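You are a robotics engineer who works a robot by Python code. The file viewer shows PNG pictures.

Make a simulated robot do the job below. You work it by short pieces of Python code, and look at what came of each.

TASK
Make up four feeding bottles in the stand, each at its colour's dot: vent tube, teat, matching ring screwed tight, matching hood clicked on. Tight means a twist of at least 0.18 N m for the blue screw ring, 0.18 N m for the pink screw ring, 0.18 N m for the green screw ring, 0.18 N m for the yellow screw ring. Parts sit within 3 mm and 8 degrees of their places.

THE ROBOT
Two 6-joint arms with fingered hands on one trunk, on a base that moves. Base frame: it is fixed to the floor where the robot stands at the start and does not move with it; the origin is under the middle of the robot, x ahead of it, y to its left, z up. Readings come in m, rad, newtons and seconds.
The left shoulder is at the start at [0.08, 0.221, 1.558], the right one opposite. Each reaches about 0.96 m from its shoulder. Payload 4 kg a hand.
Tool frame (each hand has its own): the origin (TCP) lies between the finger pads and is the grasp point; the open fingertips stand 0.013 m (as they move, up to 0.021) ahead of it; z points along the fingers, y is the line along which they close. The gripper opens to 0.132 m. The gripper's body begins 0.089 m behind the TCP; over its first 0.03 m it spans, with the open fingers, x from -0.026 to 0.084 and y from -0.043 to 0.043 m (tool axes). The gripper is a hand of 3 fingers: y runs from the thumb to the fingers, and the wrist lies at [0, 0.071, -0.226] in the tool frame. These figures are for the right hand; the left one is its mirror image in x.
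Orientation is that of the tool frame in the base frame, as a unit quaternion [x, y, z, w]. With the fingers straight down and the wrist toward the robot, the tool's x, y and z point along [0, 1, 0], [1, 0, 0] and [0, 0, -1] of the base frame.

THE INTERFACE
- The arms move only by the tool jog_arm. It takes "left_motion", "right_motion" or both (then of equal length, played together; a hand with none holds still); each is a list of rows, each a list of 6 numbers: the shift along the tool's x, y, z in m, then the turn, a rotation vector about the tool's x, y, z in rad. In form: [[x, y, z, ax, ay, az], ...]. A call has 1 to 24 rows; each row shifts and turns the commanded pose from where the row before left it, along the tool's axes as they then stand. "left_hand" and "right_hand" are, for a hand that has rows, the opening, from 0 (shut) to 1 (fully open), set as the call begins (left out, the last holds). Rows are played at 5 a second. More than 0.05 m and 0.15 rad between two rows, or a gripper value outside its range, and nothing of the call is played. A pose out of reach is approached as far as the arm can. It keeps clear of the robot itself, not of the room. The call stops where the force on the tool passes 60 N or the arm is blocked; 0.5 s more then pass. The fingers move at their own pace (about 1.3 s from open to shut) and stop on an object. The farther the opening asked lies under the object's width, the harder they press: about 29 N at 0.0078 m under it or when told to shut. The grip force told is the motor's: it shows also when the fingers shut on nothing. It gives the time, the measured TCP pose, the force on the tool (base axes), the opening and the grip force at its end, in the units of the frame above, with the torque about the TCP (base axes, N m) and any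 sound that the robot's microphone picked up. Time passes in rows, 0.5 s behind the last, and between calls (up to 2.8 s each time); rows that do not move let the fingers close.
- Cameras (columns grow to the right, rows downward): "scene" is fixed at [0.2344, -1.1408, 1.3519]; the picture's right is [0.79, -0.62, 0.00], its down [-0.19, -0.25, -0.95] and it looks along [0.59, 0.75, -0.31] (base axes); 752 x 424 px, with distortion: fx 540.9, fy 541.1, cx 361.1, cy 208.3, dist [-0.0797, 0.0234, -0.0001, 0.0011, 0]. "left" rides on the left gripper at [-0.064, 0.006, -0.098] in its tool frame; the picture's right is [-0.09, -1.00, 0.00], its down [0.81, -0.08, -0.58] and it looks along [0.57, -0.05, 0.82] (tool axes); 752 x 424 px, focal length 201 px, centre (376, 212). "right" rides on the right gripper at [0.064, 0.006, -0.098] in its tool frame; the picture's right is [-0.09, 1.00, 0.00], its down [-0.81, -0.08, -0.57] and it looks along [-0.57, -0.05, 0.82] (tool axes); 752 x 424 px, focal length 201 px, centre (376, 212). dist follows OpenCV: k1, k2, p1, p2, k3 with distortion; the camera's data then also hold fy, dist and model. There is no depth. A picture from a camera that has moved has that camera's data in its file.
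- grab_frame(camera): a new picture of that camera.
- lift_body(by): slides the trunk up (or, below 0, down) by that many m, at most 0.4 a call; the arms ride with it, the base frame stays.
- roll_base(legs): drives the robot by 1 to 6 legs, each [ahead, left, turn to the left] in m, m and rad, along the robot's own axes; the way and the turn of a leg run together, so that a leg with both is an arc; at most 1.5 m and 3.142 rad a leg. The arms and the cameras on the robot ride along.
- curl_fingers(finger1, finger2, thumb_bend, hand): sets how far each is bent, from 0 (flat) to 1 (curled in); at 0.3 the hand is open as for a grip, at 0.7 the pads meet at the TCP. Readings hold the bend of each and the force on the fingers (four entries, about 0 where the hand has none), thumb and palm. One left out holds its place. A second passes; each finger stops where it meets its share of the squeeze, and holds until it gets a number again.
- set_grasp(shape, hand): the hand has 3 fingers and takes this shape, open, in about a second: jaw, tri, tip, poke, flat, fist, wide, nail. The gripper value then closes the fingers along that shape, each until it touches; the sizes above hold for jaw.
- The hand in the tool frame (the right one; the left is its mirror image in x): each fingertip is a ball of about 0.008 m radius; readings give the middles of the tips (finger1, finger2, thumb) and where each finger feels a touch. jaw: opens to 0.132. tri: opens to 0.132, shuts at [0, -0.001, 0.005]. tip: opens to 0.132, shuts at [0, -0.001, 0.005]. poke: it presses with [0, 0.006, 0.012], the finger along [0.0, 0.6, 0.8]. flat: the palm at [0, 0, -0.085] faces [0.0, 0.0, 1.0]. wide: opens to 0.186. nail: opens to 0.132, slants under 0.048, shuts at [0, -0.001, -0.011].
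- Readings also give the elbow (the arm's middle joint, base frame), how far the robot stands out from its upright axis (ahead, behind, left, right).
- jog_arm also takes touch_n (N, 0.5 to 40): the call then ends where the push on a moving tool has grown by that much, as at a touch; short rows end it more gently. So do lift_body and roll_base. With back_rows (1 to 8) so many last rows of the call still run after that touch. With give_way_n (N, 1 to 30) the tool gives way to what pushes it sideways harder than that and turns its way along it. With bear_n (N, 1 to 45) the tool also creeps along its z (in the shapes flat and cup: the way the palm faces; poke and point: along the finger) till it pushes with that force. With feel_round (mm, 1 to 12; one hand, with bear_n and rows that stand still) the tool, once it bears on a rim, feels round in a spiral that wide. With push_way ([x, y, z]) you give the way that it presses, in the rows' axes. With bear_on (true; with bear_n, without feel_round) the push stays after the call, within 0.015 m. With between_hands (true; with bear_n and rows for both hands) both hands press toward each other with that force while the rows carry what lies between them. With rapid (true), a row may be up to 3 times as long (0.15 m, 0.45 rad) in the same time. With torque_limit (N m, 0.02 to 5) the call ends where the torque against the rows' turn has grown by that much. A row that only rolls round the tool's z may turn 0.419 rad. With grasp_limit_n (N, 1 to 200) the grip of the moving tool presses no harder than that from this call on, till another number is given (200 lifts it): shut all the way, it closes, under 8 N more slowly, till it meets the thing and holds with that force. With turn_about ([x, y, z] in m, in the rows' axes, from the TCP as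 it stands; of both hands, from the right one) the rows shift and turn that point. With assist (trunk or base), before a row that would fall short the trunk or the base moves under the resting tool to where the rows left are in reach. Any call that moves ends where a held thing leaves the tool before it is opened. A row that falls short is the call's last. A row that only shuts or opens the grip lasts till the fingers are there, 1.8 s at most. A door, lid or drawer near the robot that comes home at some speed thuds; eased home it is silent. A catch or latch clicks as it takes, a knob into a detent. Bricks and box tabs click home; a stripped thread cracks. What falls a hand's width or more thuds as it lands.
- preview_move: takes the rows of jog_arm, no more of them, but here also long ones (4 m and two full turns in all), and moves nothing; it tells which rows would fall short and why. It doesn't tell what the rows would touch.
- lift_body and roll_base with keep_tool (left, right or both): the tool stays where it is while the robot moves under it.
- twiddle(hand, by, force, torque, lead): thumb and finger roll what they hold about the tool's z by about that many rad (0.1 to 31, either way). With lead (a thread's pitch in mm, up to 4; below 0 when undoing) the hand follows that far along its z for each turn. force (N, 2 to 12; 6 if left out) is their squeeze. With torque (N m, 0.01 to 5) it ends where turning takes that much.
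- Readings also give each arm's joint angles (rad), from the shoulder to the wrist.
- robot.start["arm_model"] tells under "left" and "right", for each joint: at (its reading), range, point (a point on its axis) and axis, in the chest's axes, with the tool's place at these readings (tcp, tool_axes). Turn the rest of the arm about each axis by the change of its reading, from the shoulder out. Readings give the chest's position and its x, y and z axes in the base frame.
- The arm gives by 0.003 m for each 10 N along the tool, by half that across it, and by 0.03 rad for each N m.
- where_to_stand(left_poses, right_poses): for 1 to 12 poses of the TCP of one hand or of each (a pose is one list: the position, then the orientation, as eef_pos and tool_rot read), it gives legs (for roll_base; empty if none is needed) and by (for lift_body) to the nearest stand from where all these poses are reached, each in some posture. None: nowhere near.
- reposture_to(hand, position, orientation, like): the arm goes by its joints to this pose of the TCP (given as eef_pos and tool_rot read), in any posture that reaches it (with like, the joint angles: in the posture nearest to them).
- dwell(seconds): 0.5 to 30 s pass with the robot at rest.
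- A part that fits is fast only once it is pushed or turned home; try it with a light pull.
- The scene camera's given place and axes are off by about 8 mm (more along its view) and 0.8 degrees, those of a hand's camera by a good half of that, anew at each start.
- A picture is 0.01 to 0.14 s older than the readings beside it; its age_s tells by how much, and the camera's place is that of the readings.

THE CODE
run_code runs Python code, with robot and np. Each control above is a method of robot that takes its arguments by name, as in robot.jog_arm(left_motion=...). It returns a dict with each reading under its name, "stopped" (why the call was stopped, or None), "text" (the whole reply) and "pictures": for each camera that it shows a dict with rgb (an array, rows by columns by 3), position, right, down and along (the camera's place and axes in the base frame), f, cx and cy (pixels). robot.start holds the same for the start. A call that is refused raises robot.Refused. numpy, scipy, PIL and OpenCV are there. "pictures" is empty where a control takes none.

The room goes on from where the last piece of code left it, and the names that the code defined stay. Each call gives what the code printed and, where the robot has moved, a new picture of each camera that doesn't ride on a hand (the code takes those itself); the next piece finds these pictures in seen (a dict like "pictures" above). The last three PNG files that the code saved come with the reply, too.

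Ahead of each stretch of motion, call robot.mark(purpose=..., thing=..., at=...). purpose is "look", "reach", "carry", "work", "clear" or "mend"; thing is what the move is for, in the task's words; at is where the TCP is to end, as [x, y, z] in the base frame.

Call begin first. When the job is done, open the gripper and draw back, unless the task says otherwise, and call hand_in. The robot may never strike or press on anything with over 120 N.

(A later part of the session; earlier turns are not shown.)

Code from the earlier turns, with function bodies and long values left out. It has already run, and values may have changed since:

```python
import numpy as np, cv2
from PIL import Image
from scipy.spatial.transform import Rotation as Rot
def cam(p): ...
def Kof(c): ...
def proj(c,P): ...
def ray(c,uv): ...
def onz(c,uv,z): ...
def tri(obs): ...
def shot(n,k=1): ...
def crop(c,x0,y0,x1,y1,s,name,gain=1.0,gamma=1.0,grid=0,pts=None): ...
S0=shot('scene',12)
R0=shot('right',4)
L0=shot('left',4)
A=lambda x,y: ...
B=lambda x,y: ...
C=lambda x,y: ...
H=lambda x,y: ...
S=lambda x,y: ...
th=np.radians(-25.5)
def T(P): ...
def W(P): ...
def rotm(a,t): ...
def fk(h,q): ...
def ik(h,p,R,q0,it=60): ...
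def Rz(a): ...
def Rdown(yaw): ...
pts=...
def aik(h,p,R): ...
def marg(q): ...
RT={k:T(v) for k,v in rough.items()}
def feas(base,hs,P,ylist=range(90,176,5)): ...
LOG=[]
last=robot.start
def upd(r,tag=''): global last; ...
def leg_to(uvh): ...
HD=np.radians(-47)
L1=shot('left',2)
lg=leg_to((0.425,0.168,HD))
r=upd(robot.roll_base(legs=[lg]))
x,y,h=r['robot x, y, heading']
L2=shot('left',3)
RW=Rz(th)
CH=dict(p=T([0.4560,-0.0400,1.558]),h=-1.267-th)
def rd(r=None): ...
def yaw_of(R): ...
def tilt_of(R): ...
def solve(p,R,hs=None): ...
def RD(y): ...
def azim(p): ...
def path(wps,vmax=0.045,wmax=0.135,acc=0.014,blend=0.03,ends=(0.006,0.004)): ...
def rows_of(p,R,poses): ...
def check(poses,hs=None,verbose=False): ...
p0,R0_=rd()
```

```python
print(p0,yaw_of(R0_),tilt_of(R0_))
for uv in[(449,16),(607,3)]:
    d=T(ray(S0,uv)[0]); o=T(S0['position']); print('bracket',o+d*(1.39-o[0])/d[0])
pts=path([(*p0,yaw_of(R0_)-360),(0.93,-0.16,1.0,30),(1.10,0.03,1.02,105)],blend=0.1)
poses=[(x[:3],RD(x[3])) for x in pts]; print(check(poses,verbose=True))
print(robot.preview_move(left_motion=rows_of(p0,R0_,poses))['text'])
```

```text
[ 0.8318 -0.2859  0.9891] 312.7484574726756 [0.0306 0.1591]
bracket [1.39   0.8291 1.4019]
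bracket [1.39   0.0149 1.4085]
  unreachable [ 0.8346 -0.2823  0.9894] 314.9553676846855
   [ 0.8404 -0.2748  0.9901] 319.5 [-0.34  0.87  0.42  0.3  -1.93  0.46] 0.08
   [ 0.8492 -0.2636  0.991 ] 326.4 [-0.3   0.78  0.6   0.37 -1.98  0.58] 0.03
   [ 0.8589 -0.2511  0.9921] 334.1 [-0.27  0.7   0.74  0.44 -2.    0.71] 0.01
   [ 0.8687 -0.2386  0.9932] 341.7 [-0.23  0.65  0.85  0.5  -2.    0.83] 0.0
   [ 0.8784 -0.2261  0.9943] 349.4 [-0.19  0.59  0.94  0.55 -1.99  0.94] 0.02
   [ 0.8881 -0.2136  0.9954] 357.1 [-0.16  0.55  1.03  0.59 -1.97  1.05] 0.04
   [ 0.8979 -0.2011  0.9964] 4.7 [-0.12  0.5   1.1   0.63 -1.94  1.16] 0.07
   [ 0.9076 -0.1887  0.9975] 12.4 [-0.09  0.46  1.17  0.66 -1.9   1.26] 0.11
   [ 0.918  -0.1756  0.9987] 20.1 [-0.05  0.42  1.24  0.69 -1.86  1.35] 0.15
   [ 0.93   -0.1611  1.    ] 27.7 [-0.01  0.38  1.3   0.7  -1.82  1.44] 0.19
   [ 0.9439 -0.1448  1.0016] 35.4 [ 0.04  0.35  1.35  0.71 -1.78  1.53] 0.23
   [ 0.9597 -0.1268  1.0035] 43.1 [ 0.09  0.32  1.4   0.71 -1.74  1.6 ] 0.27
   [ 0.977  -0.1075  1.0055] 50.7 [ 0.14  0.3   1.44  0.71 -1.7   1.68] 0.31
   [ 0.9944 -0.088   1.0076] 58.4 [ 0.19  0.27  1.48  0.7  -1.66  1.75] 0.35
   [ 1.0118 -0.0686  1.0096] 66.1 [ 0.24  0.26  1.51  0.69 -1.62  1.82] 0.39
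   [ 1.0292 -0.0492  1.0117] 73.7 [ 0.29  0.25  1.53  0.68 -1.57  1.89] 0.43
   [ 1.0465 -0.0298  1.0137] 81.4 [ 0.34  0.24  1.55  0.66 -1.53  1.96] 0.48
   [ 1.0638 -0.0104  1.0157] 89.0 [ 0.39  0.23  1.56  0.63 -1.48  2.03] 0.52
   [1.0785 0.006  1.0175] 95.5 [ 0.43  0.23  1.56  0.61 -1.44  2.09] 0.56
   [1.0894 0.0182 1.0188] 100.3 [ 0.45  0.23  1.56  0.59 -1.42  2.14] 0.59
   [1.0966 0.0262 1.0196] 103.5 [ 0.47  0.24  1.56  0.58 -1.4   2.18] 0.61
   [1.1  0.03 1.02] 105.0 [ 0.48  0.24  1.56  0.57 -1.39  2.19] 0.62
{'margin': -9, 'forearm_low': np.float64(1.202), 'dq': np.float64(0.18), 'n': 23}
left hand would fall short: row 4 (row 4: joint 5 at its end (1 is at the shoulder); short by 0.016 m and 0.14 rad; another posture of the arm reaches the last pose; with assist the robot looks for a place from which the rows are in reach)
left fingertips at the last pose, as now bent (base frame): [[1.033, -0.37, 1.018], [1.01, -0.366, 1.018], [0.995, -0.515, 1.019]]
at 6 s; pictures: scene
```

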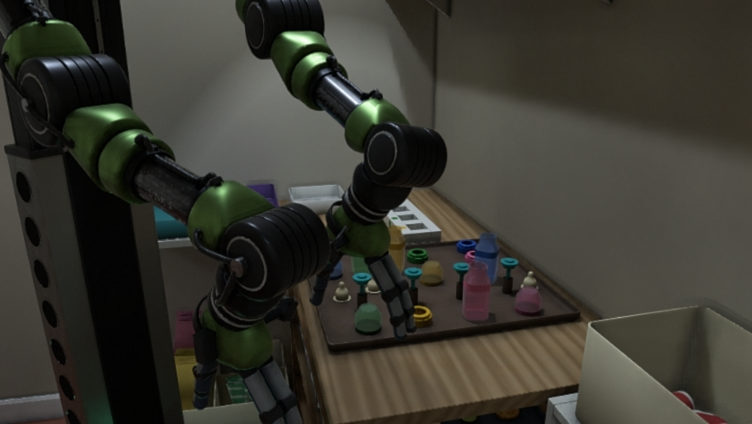

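```python
pts=path([(*p0,yaw_of(R0_)-360),(0.99,-0.19,0.995,35),(1.13,0.03,1.02,108)],blend=0.15)
poses=[(x[:3],RD(x[3])) for x in pts]; print(check(poses,verbose=True))
print(robot.preview_move(left_motion=rows_of(p0,R0_,poses))['text'])
```

```text
unreachable [ 0.8359 -0.2834  0.9893] 314.87157869706243
  unreachable [ 0.8443 -0.2783  0.9896] 319.233695661313
   [ 0.8569 -0.2706  0.99  ] 325.8 [-0.3   0.86  0.44  0.35 -1.91  0.54] 0.1
   [ 0.8713 -0.2619  0.9906] 333.3 [-0.26  0.8   0.55  0.41 -1.93  0.64] 0.08
   [ 0.8857 -0.2532  0.9911] 340.8 [-0.22  0.76  0.63  0.46 -1.93  0.75] 0.08
   [ 0.9001 -0.2445  0.9916] 348.2 [-0.18  0.72  0.7   0.51 -1.91  0.85] 0.09
   [ 0.9144 -0.2358  0.9922] 355.7 [-0.14  0.69  0.76  0.56 -1.89  0.95] 0.12
   [ 0.9288 -0.2271  0.9927] 3.2 [-0.11  0.66  0.82  0.6  -1.86  1.05] 0.15
   [ 0.9432 -0.2184  0.9933] 10.7 [-0.07  0.63  0.87  0.63 -1.82  1.14] 0.18
   [ 0.9576 -0.2087  0.9939] 18.1 [-0.04  0.61  0.92  0.66 -1.79  1.23] 0.22
   [ 0.9719 -0.197   0.9949] 25.6 [ 0.    0.58  0.97  0.68 -1.75  1.32] 0.26
   [ 0.9863 -0.1832  0.9962] 33.1 [ 0.04  0.54  1.03  0.69 -1.71  1.41] 0.3
   [ 1.0006 -0.1673  0.9978] 40.5 [ 0.08  0.51  1.09  0.7  -1.67  1.5 ] 0.33
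   [ 1.015  -0.1489  0.9997] 48.0 [ 0.12  0.47  1.16  0.7  -1.64  1.58] 0.37
   [ 1.0293 -0.1281  1.002 ] 55.5 [ 0.17  0.44  1.22  0.7  -1.61  1.66] 0.4
   [ 1.0436 -0.1057  1.0046] 63.0 [ 0.22  0.4   1.28  0.69 -1.57  1.74] 0.44
   [ 1.058  -0.0832  1.0071] 70.4 [ 0.27  0.38  1.33  0.68 -1.54  1.82] 0.47
   [ 1.0723 -0.0607  1.0097] 77.9 [ 0.31  0.35  1.37  0.67 -1.5   1.9 ] 0.51
   [ 1.0866 -0.0382  1.0123] 85.4 [ 0.36  0.33  1.4   0.65 -1.46  1.97] 0.54
   [ 1.1008 -0.0159  1.0148] 92.8 [ 0.41  0.32  1.43  0.62 -1.42  2.05] 0.58
   [1.1126 0.0027 1.0169] 98.9 [ 0.44  0.31  1.45  0.6  -1.39  2.11] 0.62
   [1.1214 0.0165 1.0185] 103.5 [ 0.47  0.31  1.46  0.58 -1.37  2.16] 0.64
   [1.1272 0.0256 1.0195] 106.5 [ 0.49  0.31  1.46  0.57 -1.35  2.19] 0.66
   [1.13 0.03 1.02] 108.0 [ 0.49  0.31  1.47  0.56 -1.34  2.21] 0.66
{'margin': -9, 'forearm_low': np.float64(1.212), 'dq': np.float64(0.11), 'n': 24}
every row is in reach
left fingertips at the last pose, as now bent (base frame): [[1.057, -0.382, 1.018], [1.033, -0.379, 1.018], [1.026, -0.529, 1.019]]
at 6 s; pictures: scene
```

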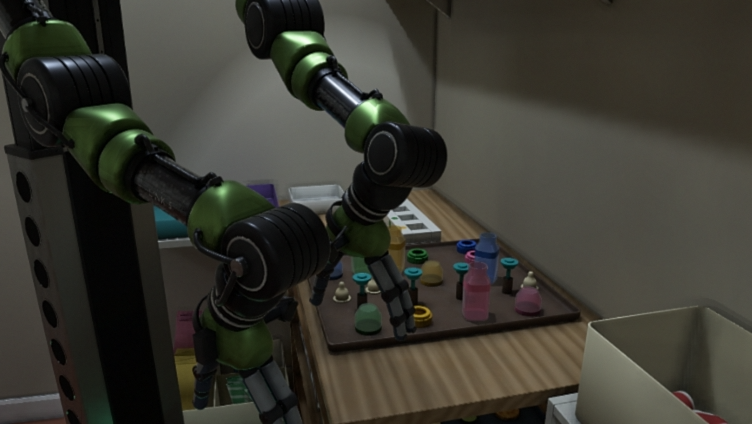

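```python
CMD=[p0.copy(),R0_.copy()]
VIEWS={}
def brief(r,extra=''):
    p,R=rd(r); F=RW.T@np.array(r['left_wrist_force']); M=RW.T@np.array(r['left_wrist_torque'])
    print(f"t={r['time_s']} p={p} yaw={yaw_of(R):.1f} tilt={tilt_of(R).round(2)} dcmd={((p-CMD[0])*1000).round(1)} F={F.round(1)} M={M.round(2)} w={r['left_grip_width']} g={r['left_grip_force']} chestz={r['chest position'][2]} stop={r['stopped']}",extra)
    known=('time_s','left_','right_','trunk travel','robot x','stands out','chest ')
    for ln in r['text'].split('\n'):
        if ln and not ln.startswith(known): print('   |',ln)
def jog(poses,hand=None,**kw):
    rows=rows_of(CMD[0],CMD[1],poses)
    if hand is not None: kw['left_hand']=float(hand)
    r=upd(robot.jog_arm(left_motion=rows,**kw),'jog')
    CMD[0],CMD[1]=np.array(poses[-1][0]),np.array(poses[-1][1]); LOG[-1][1]['cmd']=(CMD[0].copy(),CMD[1].copy())
    CH['p'][2]=r['chest position'][2]
    brief(r); return r
def view(name,k=3,show=True):
    c=shot('left',k); c['rd']=rd(); c['cmd']=(CMD[0].copy(),CMD[1].copy()); c['tips']=np.array(last['left_fingertips']); c['q']=np.array(last['left_joint angles']); VIEWS[name]=c
    if show: crop(c,0,0,752,424,2,show if isinstance(show,str) else 'a.png',1.15,0.9)
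    return c
def mark(purpose,thing,p): robot.mark(purpose=purpose,thing=thing,at=[round(float(x),4) for x in W(p[:3])])
mark('reach','blue bottle',(1.228,0.13,0.915))
r=jog(poses)
view('v1')
r=upd(robot.lift_body(by=-0.2,keep_tool='left')); CH['p'][2]=r['chest position'][2]; brief(r); print(r['left_joint angles'],solve(*rd())[0],T(r['right_eef_pos']),T(r['chest position']))
c=view('v2',show='b.png')
```

```text
t=11.5 p=[1.1295 0.0365 1.0225] yaw=108.0 tilt=[-0.26  0.02] dcmd=[-0.5  6.5  2.5] F=[0.8 0.  1. ] M=[-0.02  0.01  0.  ] w=0.1319 g=0.0 chestz=1.5569 stop=None 
   | left joints allow a turn about the tool's z of: [1.222, -0.698]
t=15.3 p=[1.1294 0.0356 1.0233] yaw=108.0 tilt=[-0.26  0.02] dcmd=[-0.6  5.6  3.3] F=[ 0.4 -0.3 -0.1] M=[-0.   -0.02  0.02] w=0.1319 g=0.0 chestz=1.3568 stop=None 
[0.501, 0.489, 0.0, 1.834, 0.564, -1.819, 2.492] [ 0.5045  0.4985  1.809   0.566  -1.8068  2.4836] [ 0.6743 -0.4231  0.7428] [0.4324 0.1643 1.3568]
at 15 s; pictures: scene, a.png, b.png
```

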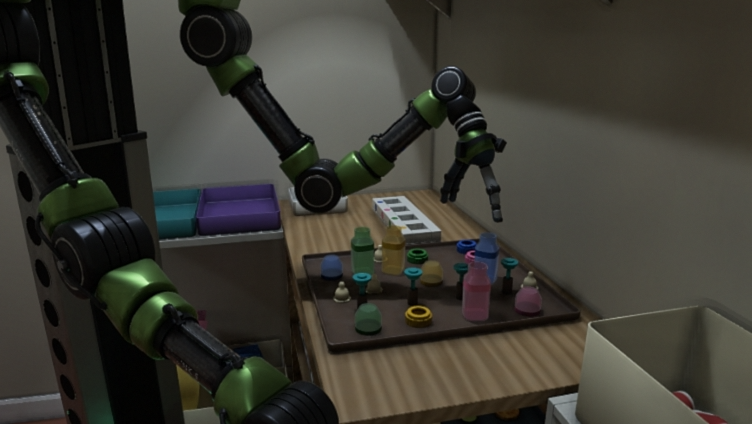

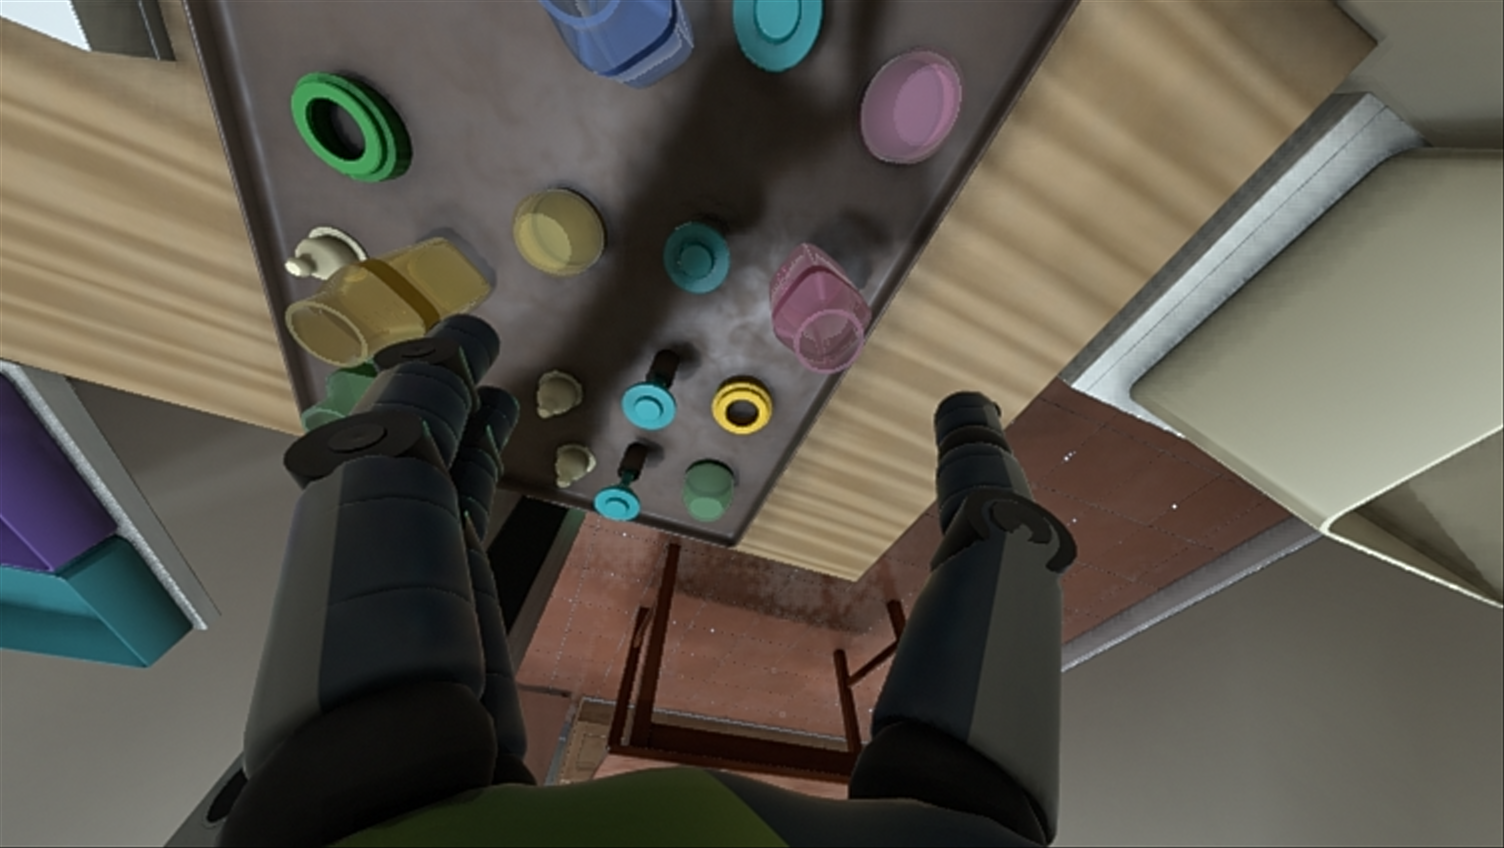

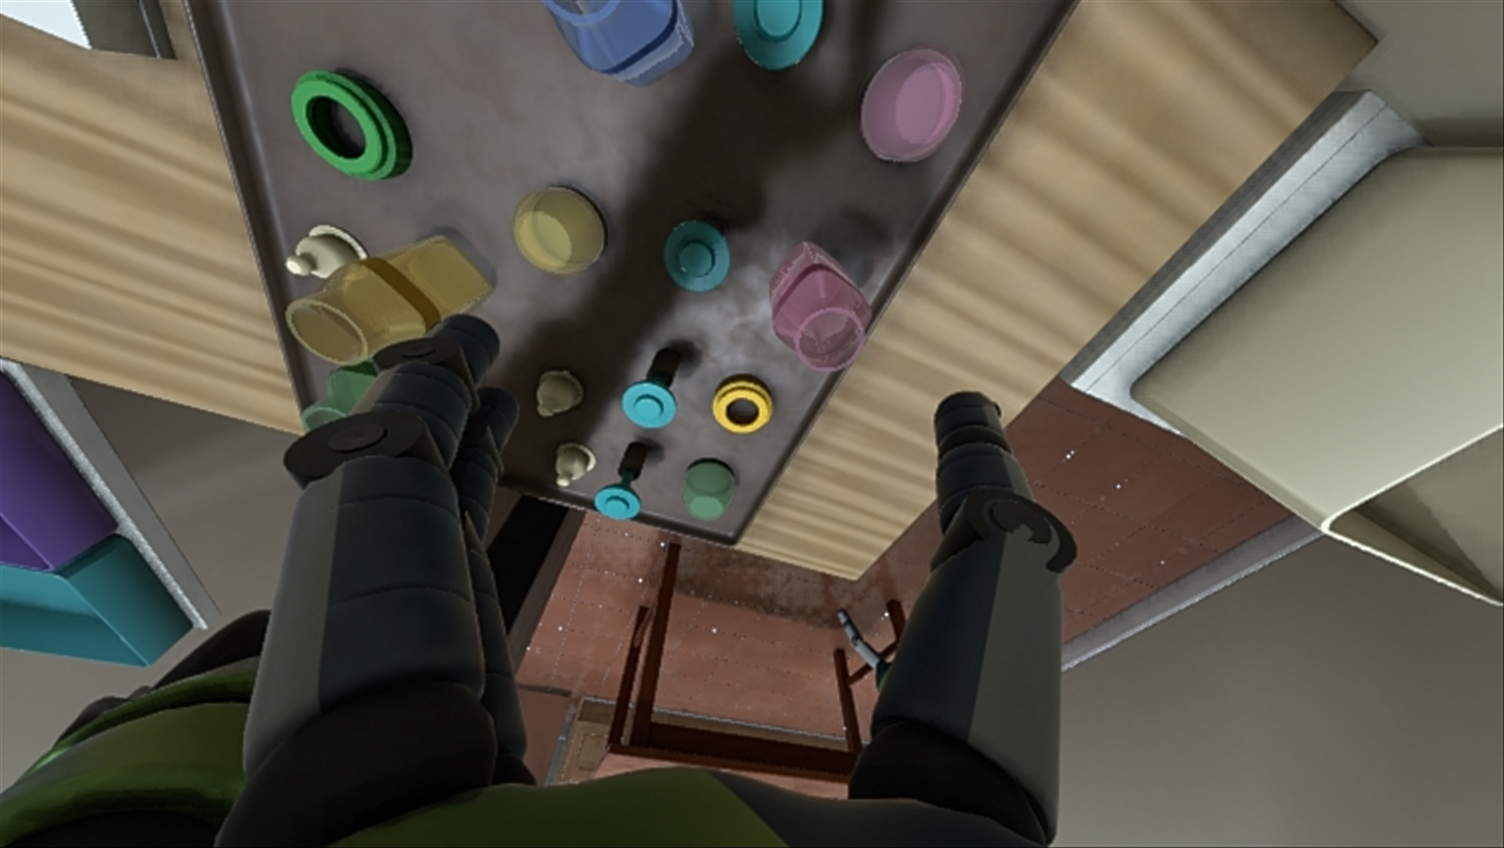

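```python
def tcam(c):
    d=dict(c); d['position']=T(c['position']); d['R']=RW.T@c['R']; return d
def rect(c,u0,v0,z,half,name=None,res=900,gain=1.2,gamma=0.9,over=None):
    """top view of plane z about (u0,v0): picture up=+u, left=+v; c is a table-frame camera"""
    g=(np.arange(res)-(res-1)/2)/res*2*half
    U=u0-g[:,None]+0*g[None]; V=v0-g[None]+0*g[:,None]
    uv=proj(c,np.stack([U.ravel(),V.ravel(),np.full(U.size,z)],1)).astype(np.float32).reshape(res,res,2)
    o=cv2.remap(np.asarray(c['rgb'],np.float32),uv[...,0],uv[...,1],cv2.INTER_CUBIC)
    o=(np.clip(o*gain/255,0,1)**gamma*255).astype(np.uint8).copy()
    if over is not None:
        for P in over:
            Q=onz(c,proj(c,P),z).reshape(-1,3)
            for q in Q: cv2.circle(o,(int(round((v0-q[1])/2/half*res+(res-1)/2)),int(round((u0-q[0])/2/half*res+(res-1)/2))),1,(255,255,0),-1)
    if name: Image.fromarray(o).save(name)
    return o
s0=tcam(S0); v2=tcam(VIEWS['v2']); l2=tcam(L2)
crop(VIEWS['v2'],130,0,450,270,5,'a.png',1.4,0.85)
ims=[[rect(c,*RT[k][:2],z,0.05,res=400,gain=1.5) for k in('b_blue','b_pink','b_green','b_yellow')] for c,z in((s0,0.872),(v2,0.872),(l2,0.872))]
Image.fromarray(np.vstack([np.hstack(i) for i in ims])).save('b.png')
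```

```text
at 15 s; pictures: a.png, b.png
```

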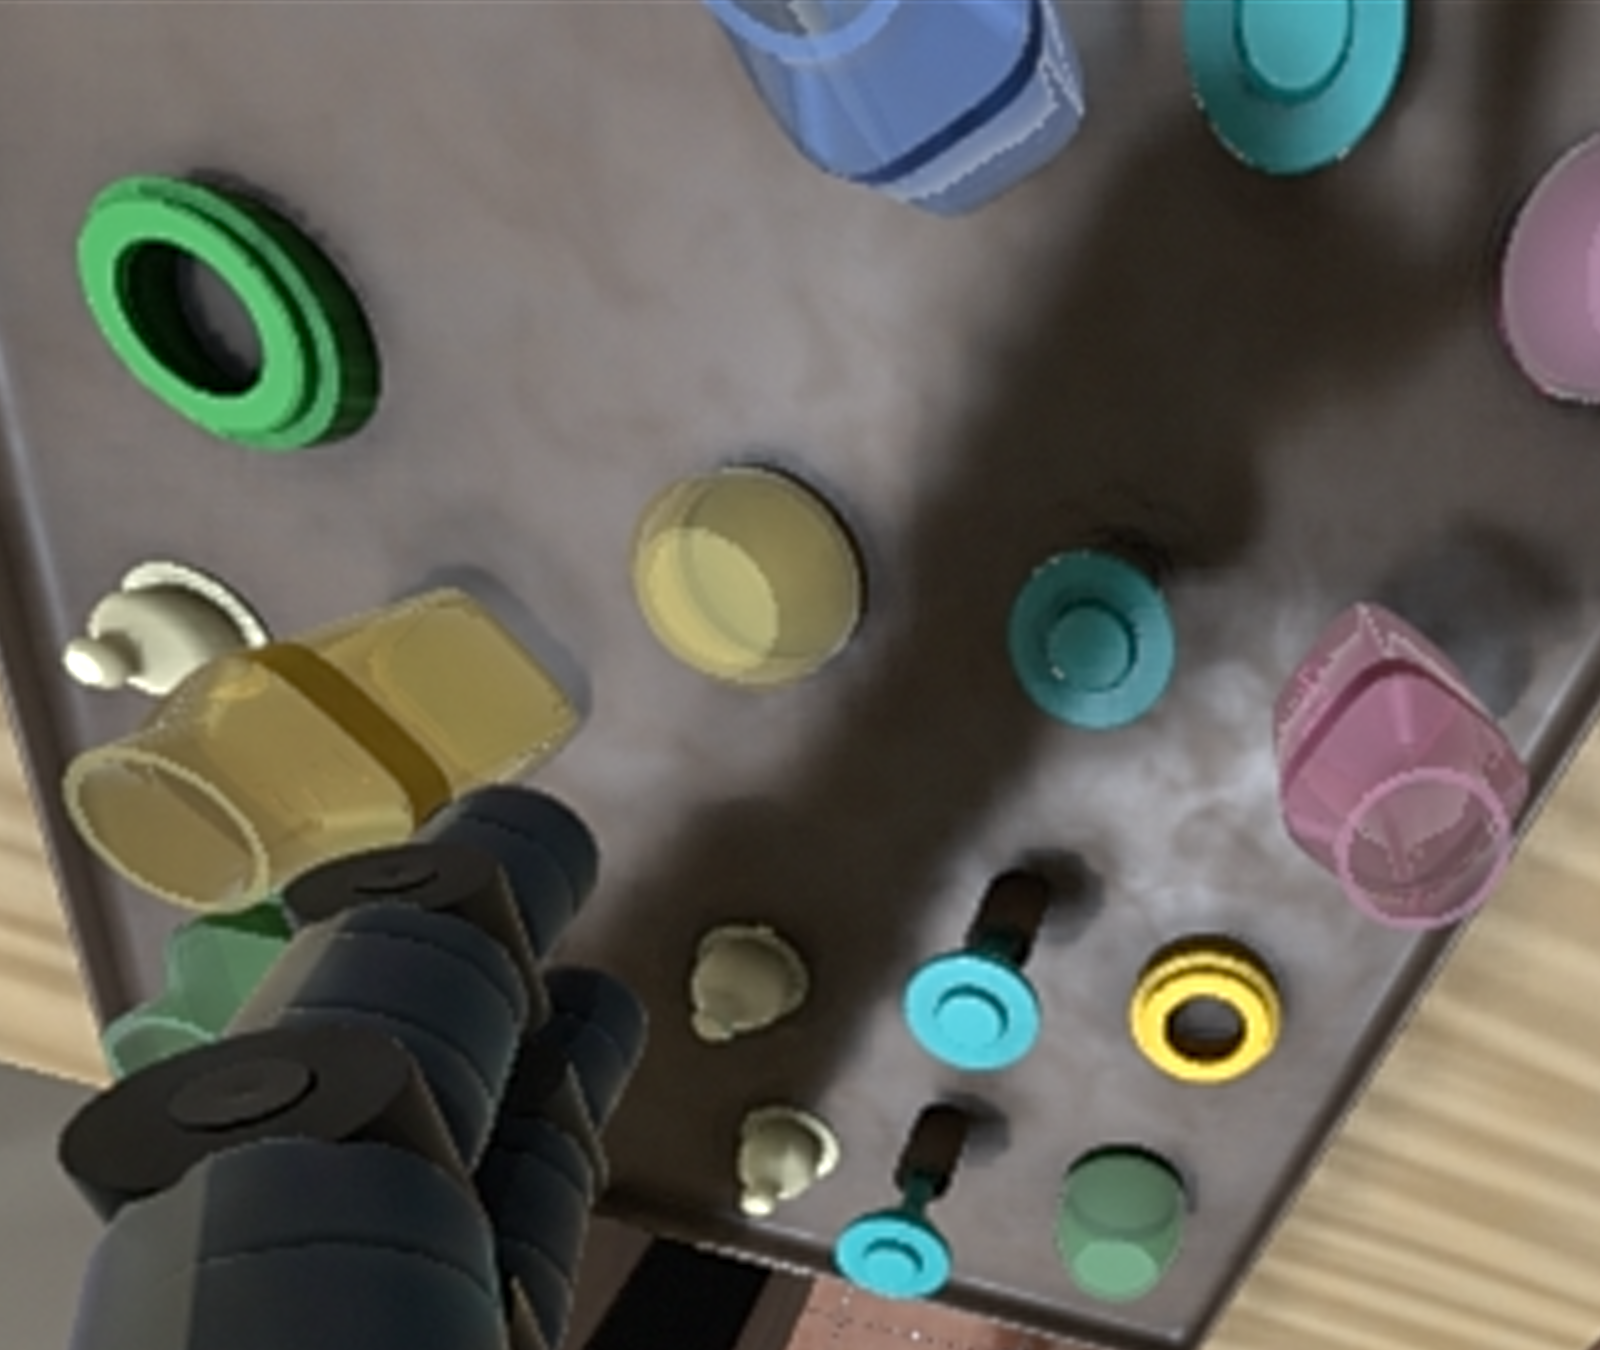

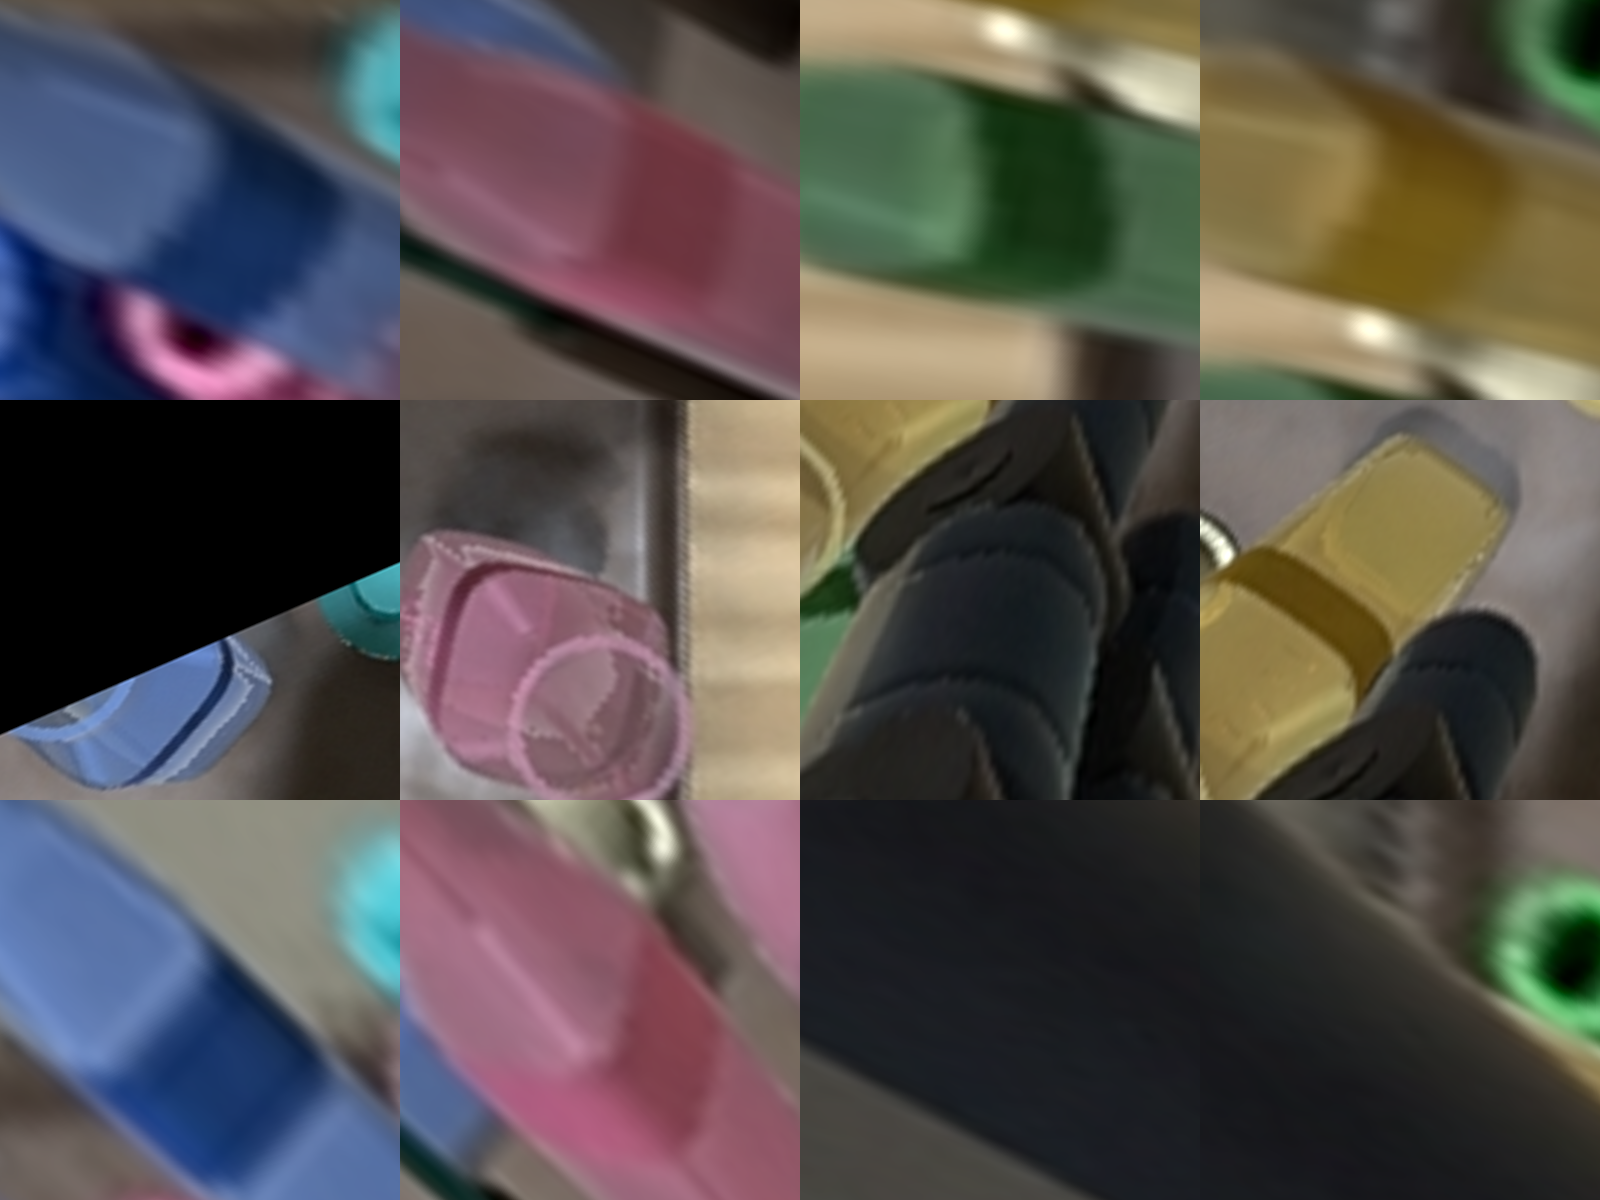

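```python
def cmd4(): return (*CMD[0],yaw_of(CMD[1]))
def plan(wps,**kw):
    pts=path([cmd4()]+list(wps),**kw); return [(x[:3],RD(x[3])) for x in pts]
def go(wps,hand=None,jk={},**kw):
    poses=plan(wps,**kw); ck=check(poses); print(ck)
    assert ck['margin']>0.02 and len(poses)<=24
    return jog(poses,hand,**jk)
CMD[0],CMD[1]=rd()
r=go([(1.215,0.13,1.005,130),(1.227,0.143,0.965,135)],hand=0.5)
print(r['left_fingertips'])
c=view('v3'); crop(c,250,60,520,330,4,'b.png',1.3,0.9)
```

```text
{'margin': np.float64(0.218), 'forearm_low': np.float64(1.047), 'dq': np.float64(0.07), 'n': 7}
t=17.2 p=[1.227  0.1453 0.963 ] yaw=135.0 tilt=[ 0.13 -0.19] dcmd=[-0.   2.3 -2. ] F=[0.4 0.4 0.2] M=[0. 0. 0.] w=0.0656 g=0.1 chestz=1.3568 stop=None 
   | left joints allow a turn about the tool's z of: [1.047, -0.349]
[[-0.0121, 0.0414, 0.0054], [0.0123, 0.0406, 0.0052], [0.0006, -0.0422, 0.004]]
at 17 s; pictures: scene, a.png, b.png
```

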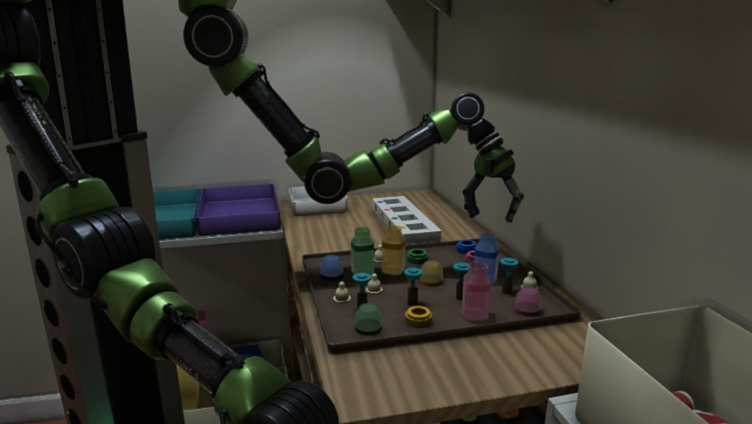

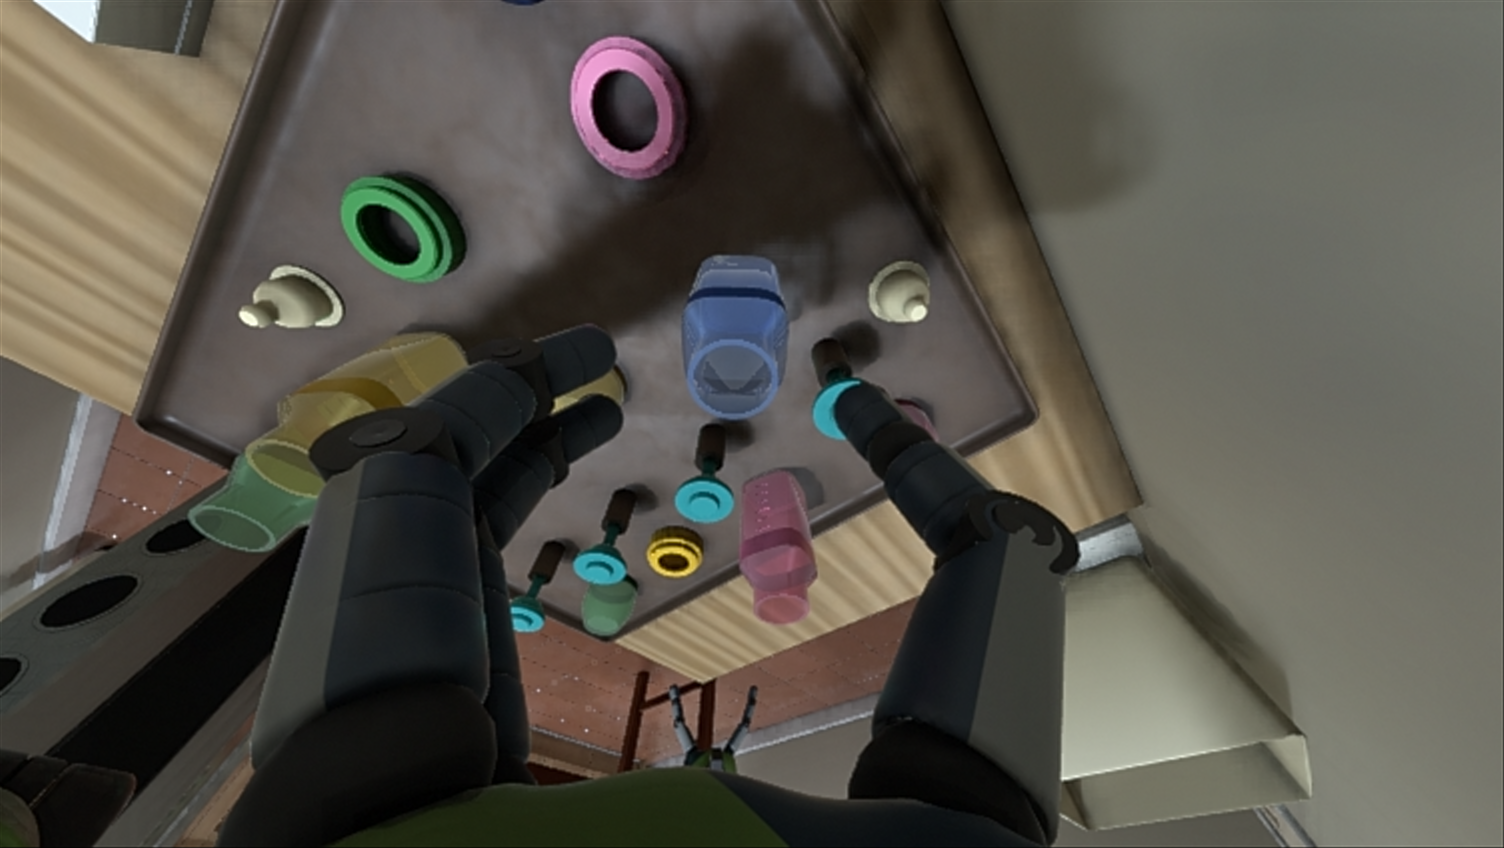

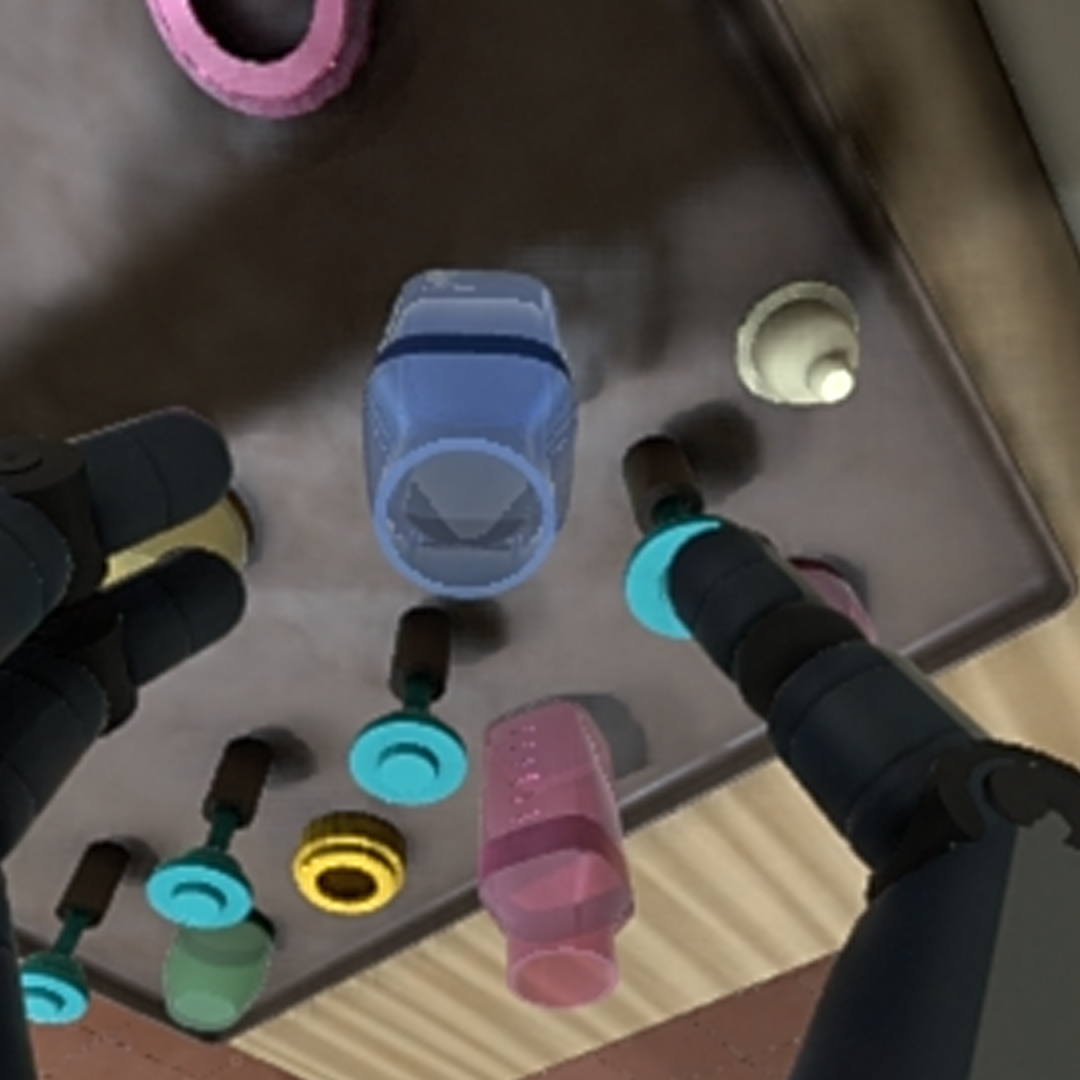

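```python
for n,c in VIEWS.items():
    t=tcam(c); p,R=c['rd']; print(n,R.T@(t['position']-p),(R.T@t['R']).T.ravel())
for c,r_ in((L0,robot.start),(L1,LOG[0][1]),(L2,LOG[1][1])):
    t=tcam(c); p,R=rd(r_); c['rd']=(p,R); c['tips']=np.array(r_['left_fingertips']); print(R.T@(t['position']-p),(R.T@t['R']).T.ravel())
VIEWS['L0']=L0;VIEWS['L1']=L1;VIEWS['L2']=L2
crop(VIEWS['v3'],80,0,400,200,5,'a.png',1.3,0.9)
crop(L1,280,270,480,400,8,'b.png',1.2,0.9)
```

```text
v1 [-0.0629  0.005  -0.0994] [-0.093  -0.9957  0.0011  0.8151 -0.0768 -0.5742  0.5718 -0.0525  0.8187]
v2 [-0.0628  0.006  -0.099 ] [-0.0932 -0.9956  0.0012  0.8149 -0.0769 -0.5745  0.5721 -0.0526  0.8185]
v3 [-0.064   0.0062 -0.0999] [-0.0923 -0.9957  0.0001  0.8132 -0.0755 -0.5771  0.5746 -0.0532  0.8167]
[-0.0655  0.0076 -0.0984] [-0.0916 -0.9958  0.0009  0.8132 -0.0753 -0.5772  0.5748 -0.0522  0.8166]
[-0.0638  0.0054 -0.0993] [-0.0939 -0.9956 -0.0006  0.8134 -0.0764 -0.5767  0.5741 -0.0547  0.8169]
[-0.0639  0.0055 -0.1007] [-0.0952 -0.9955  0.0004  0.8131 -0.0779 -0.5769  0.5743 -0.0546  0.8168]
at 17 s; pictures: a.png, b.png
```

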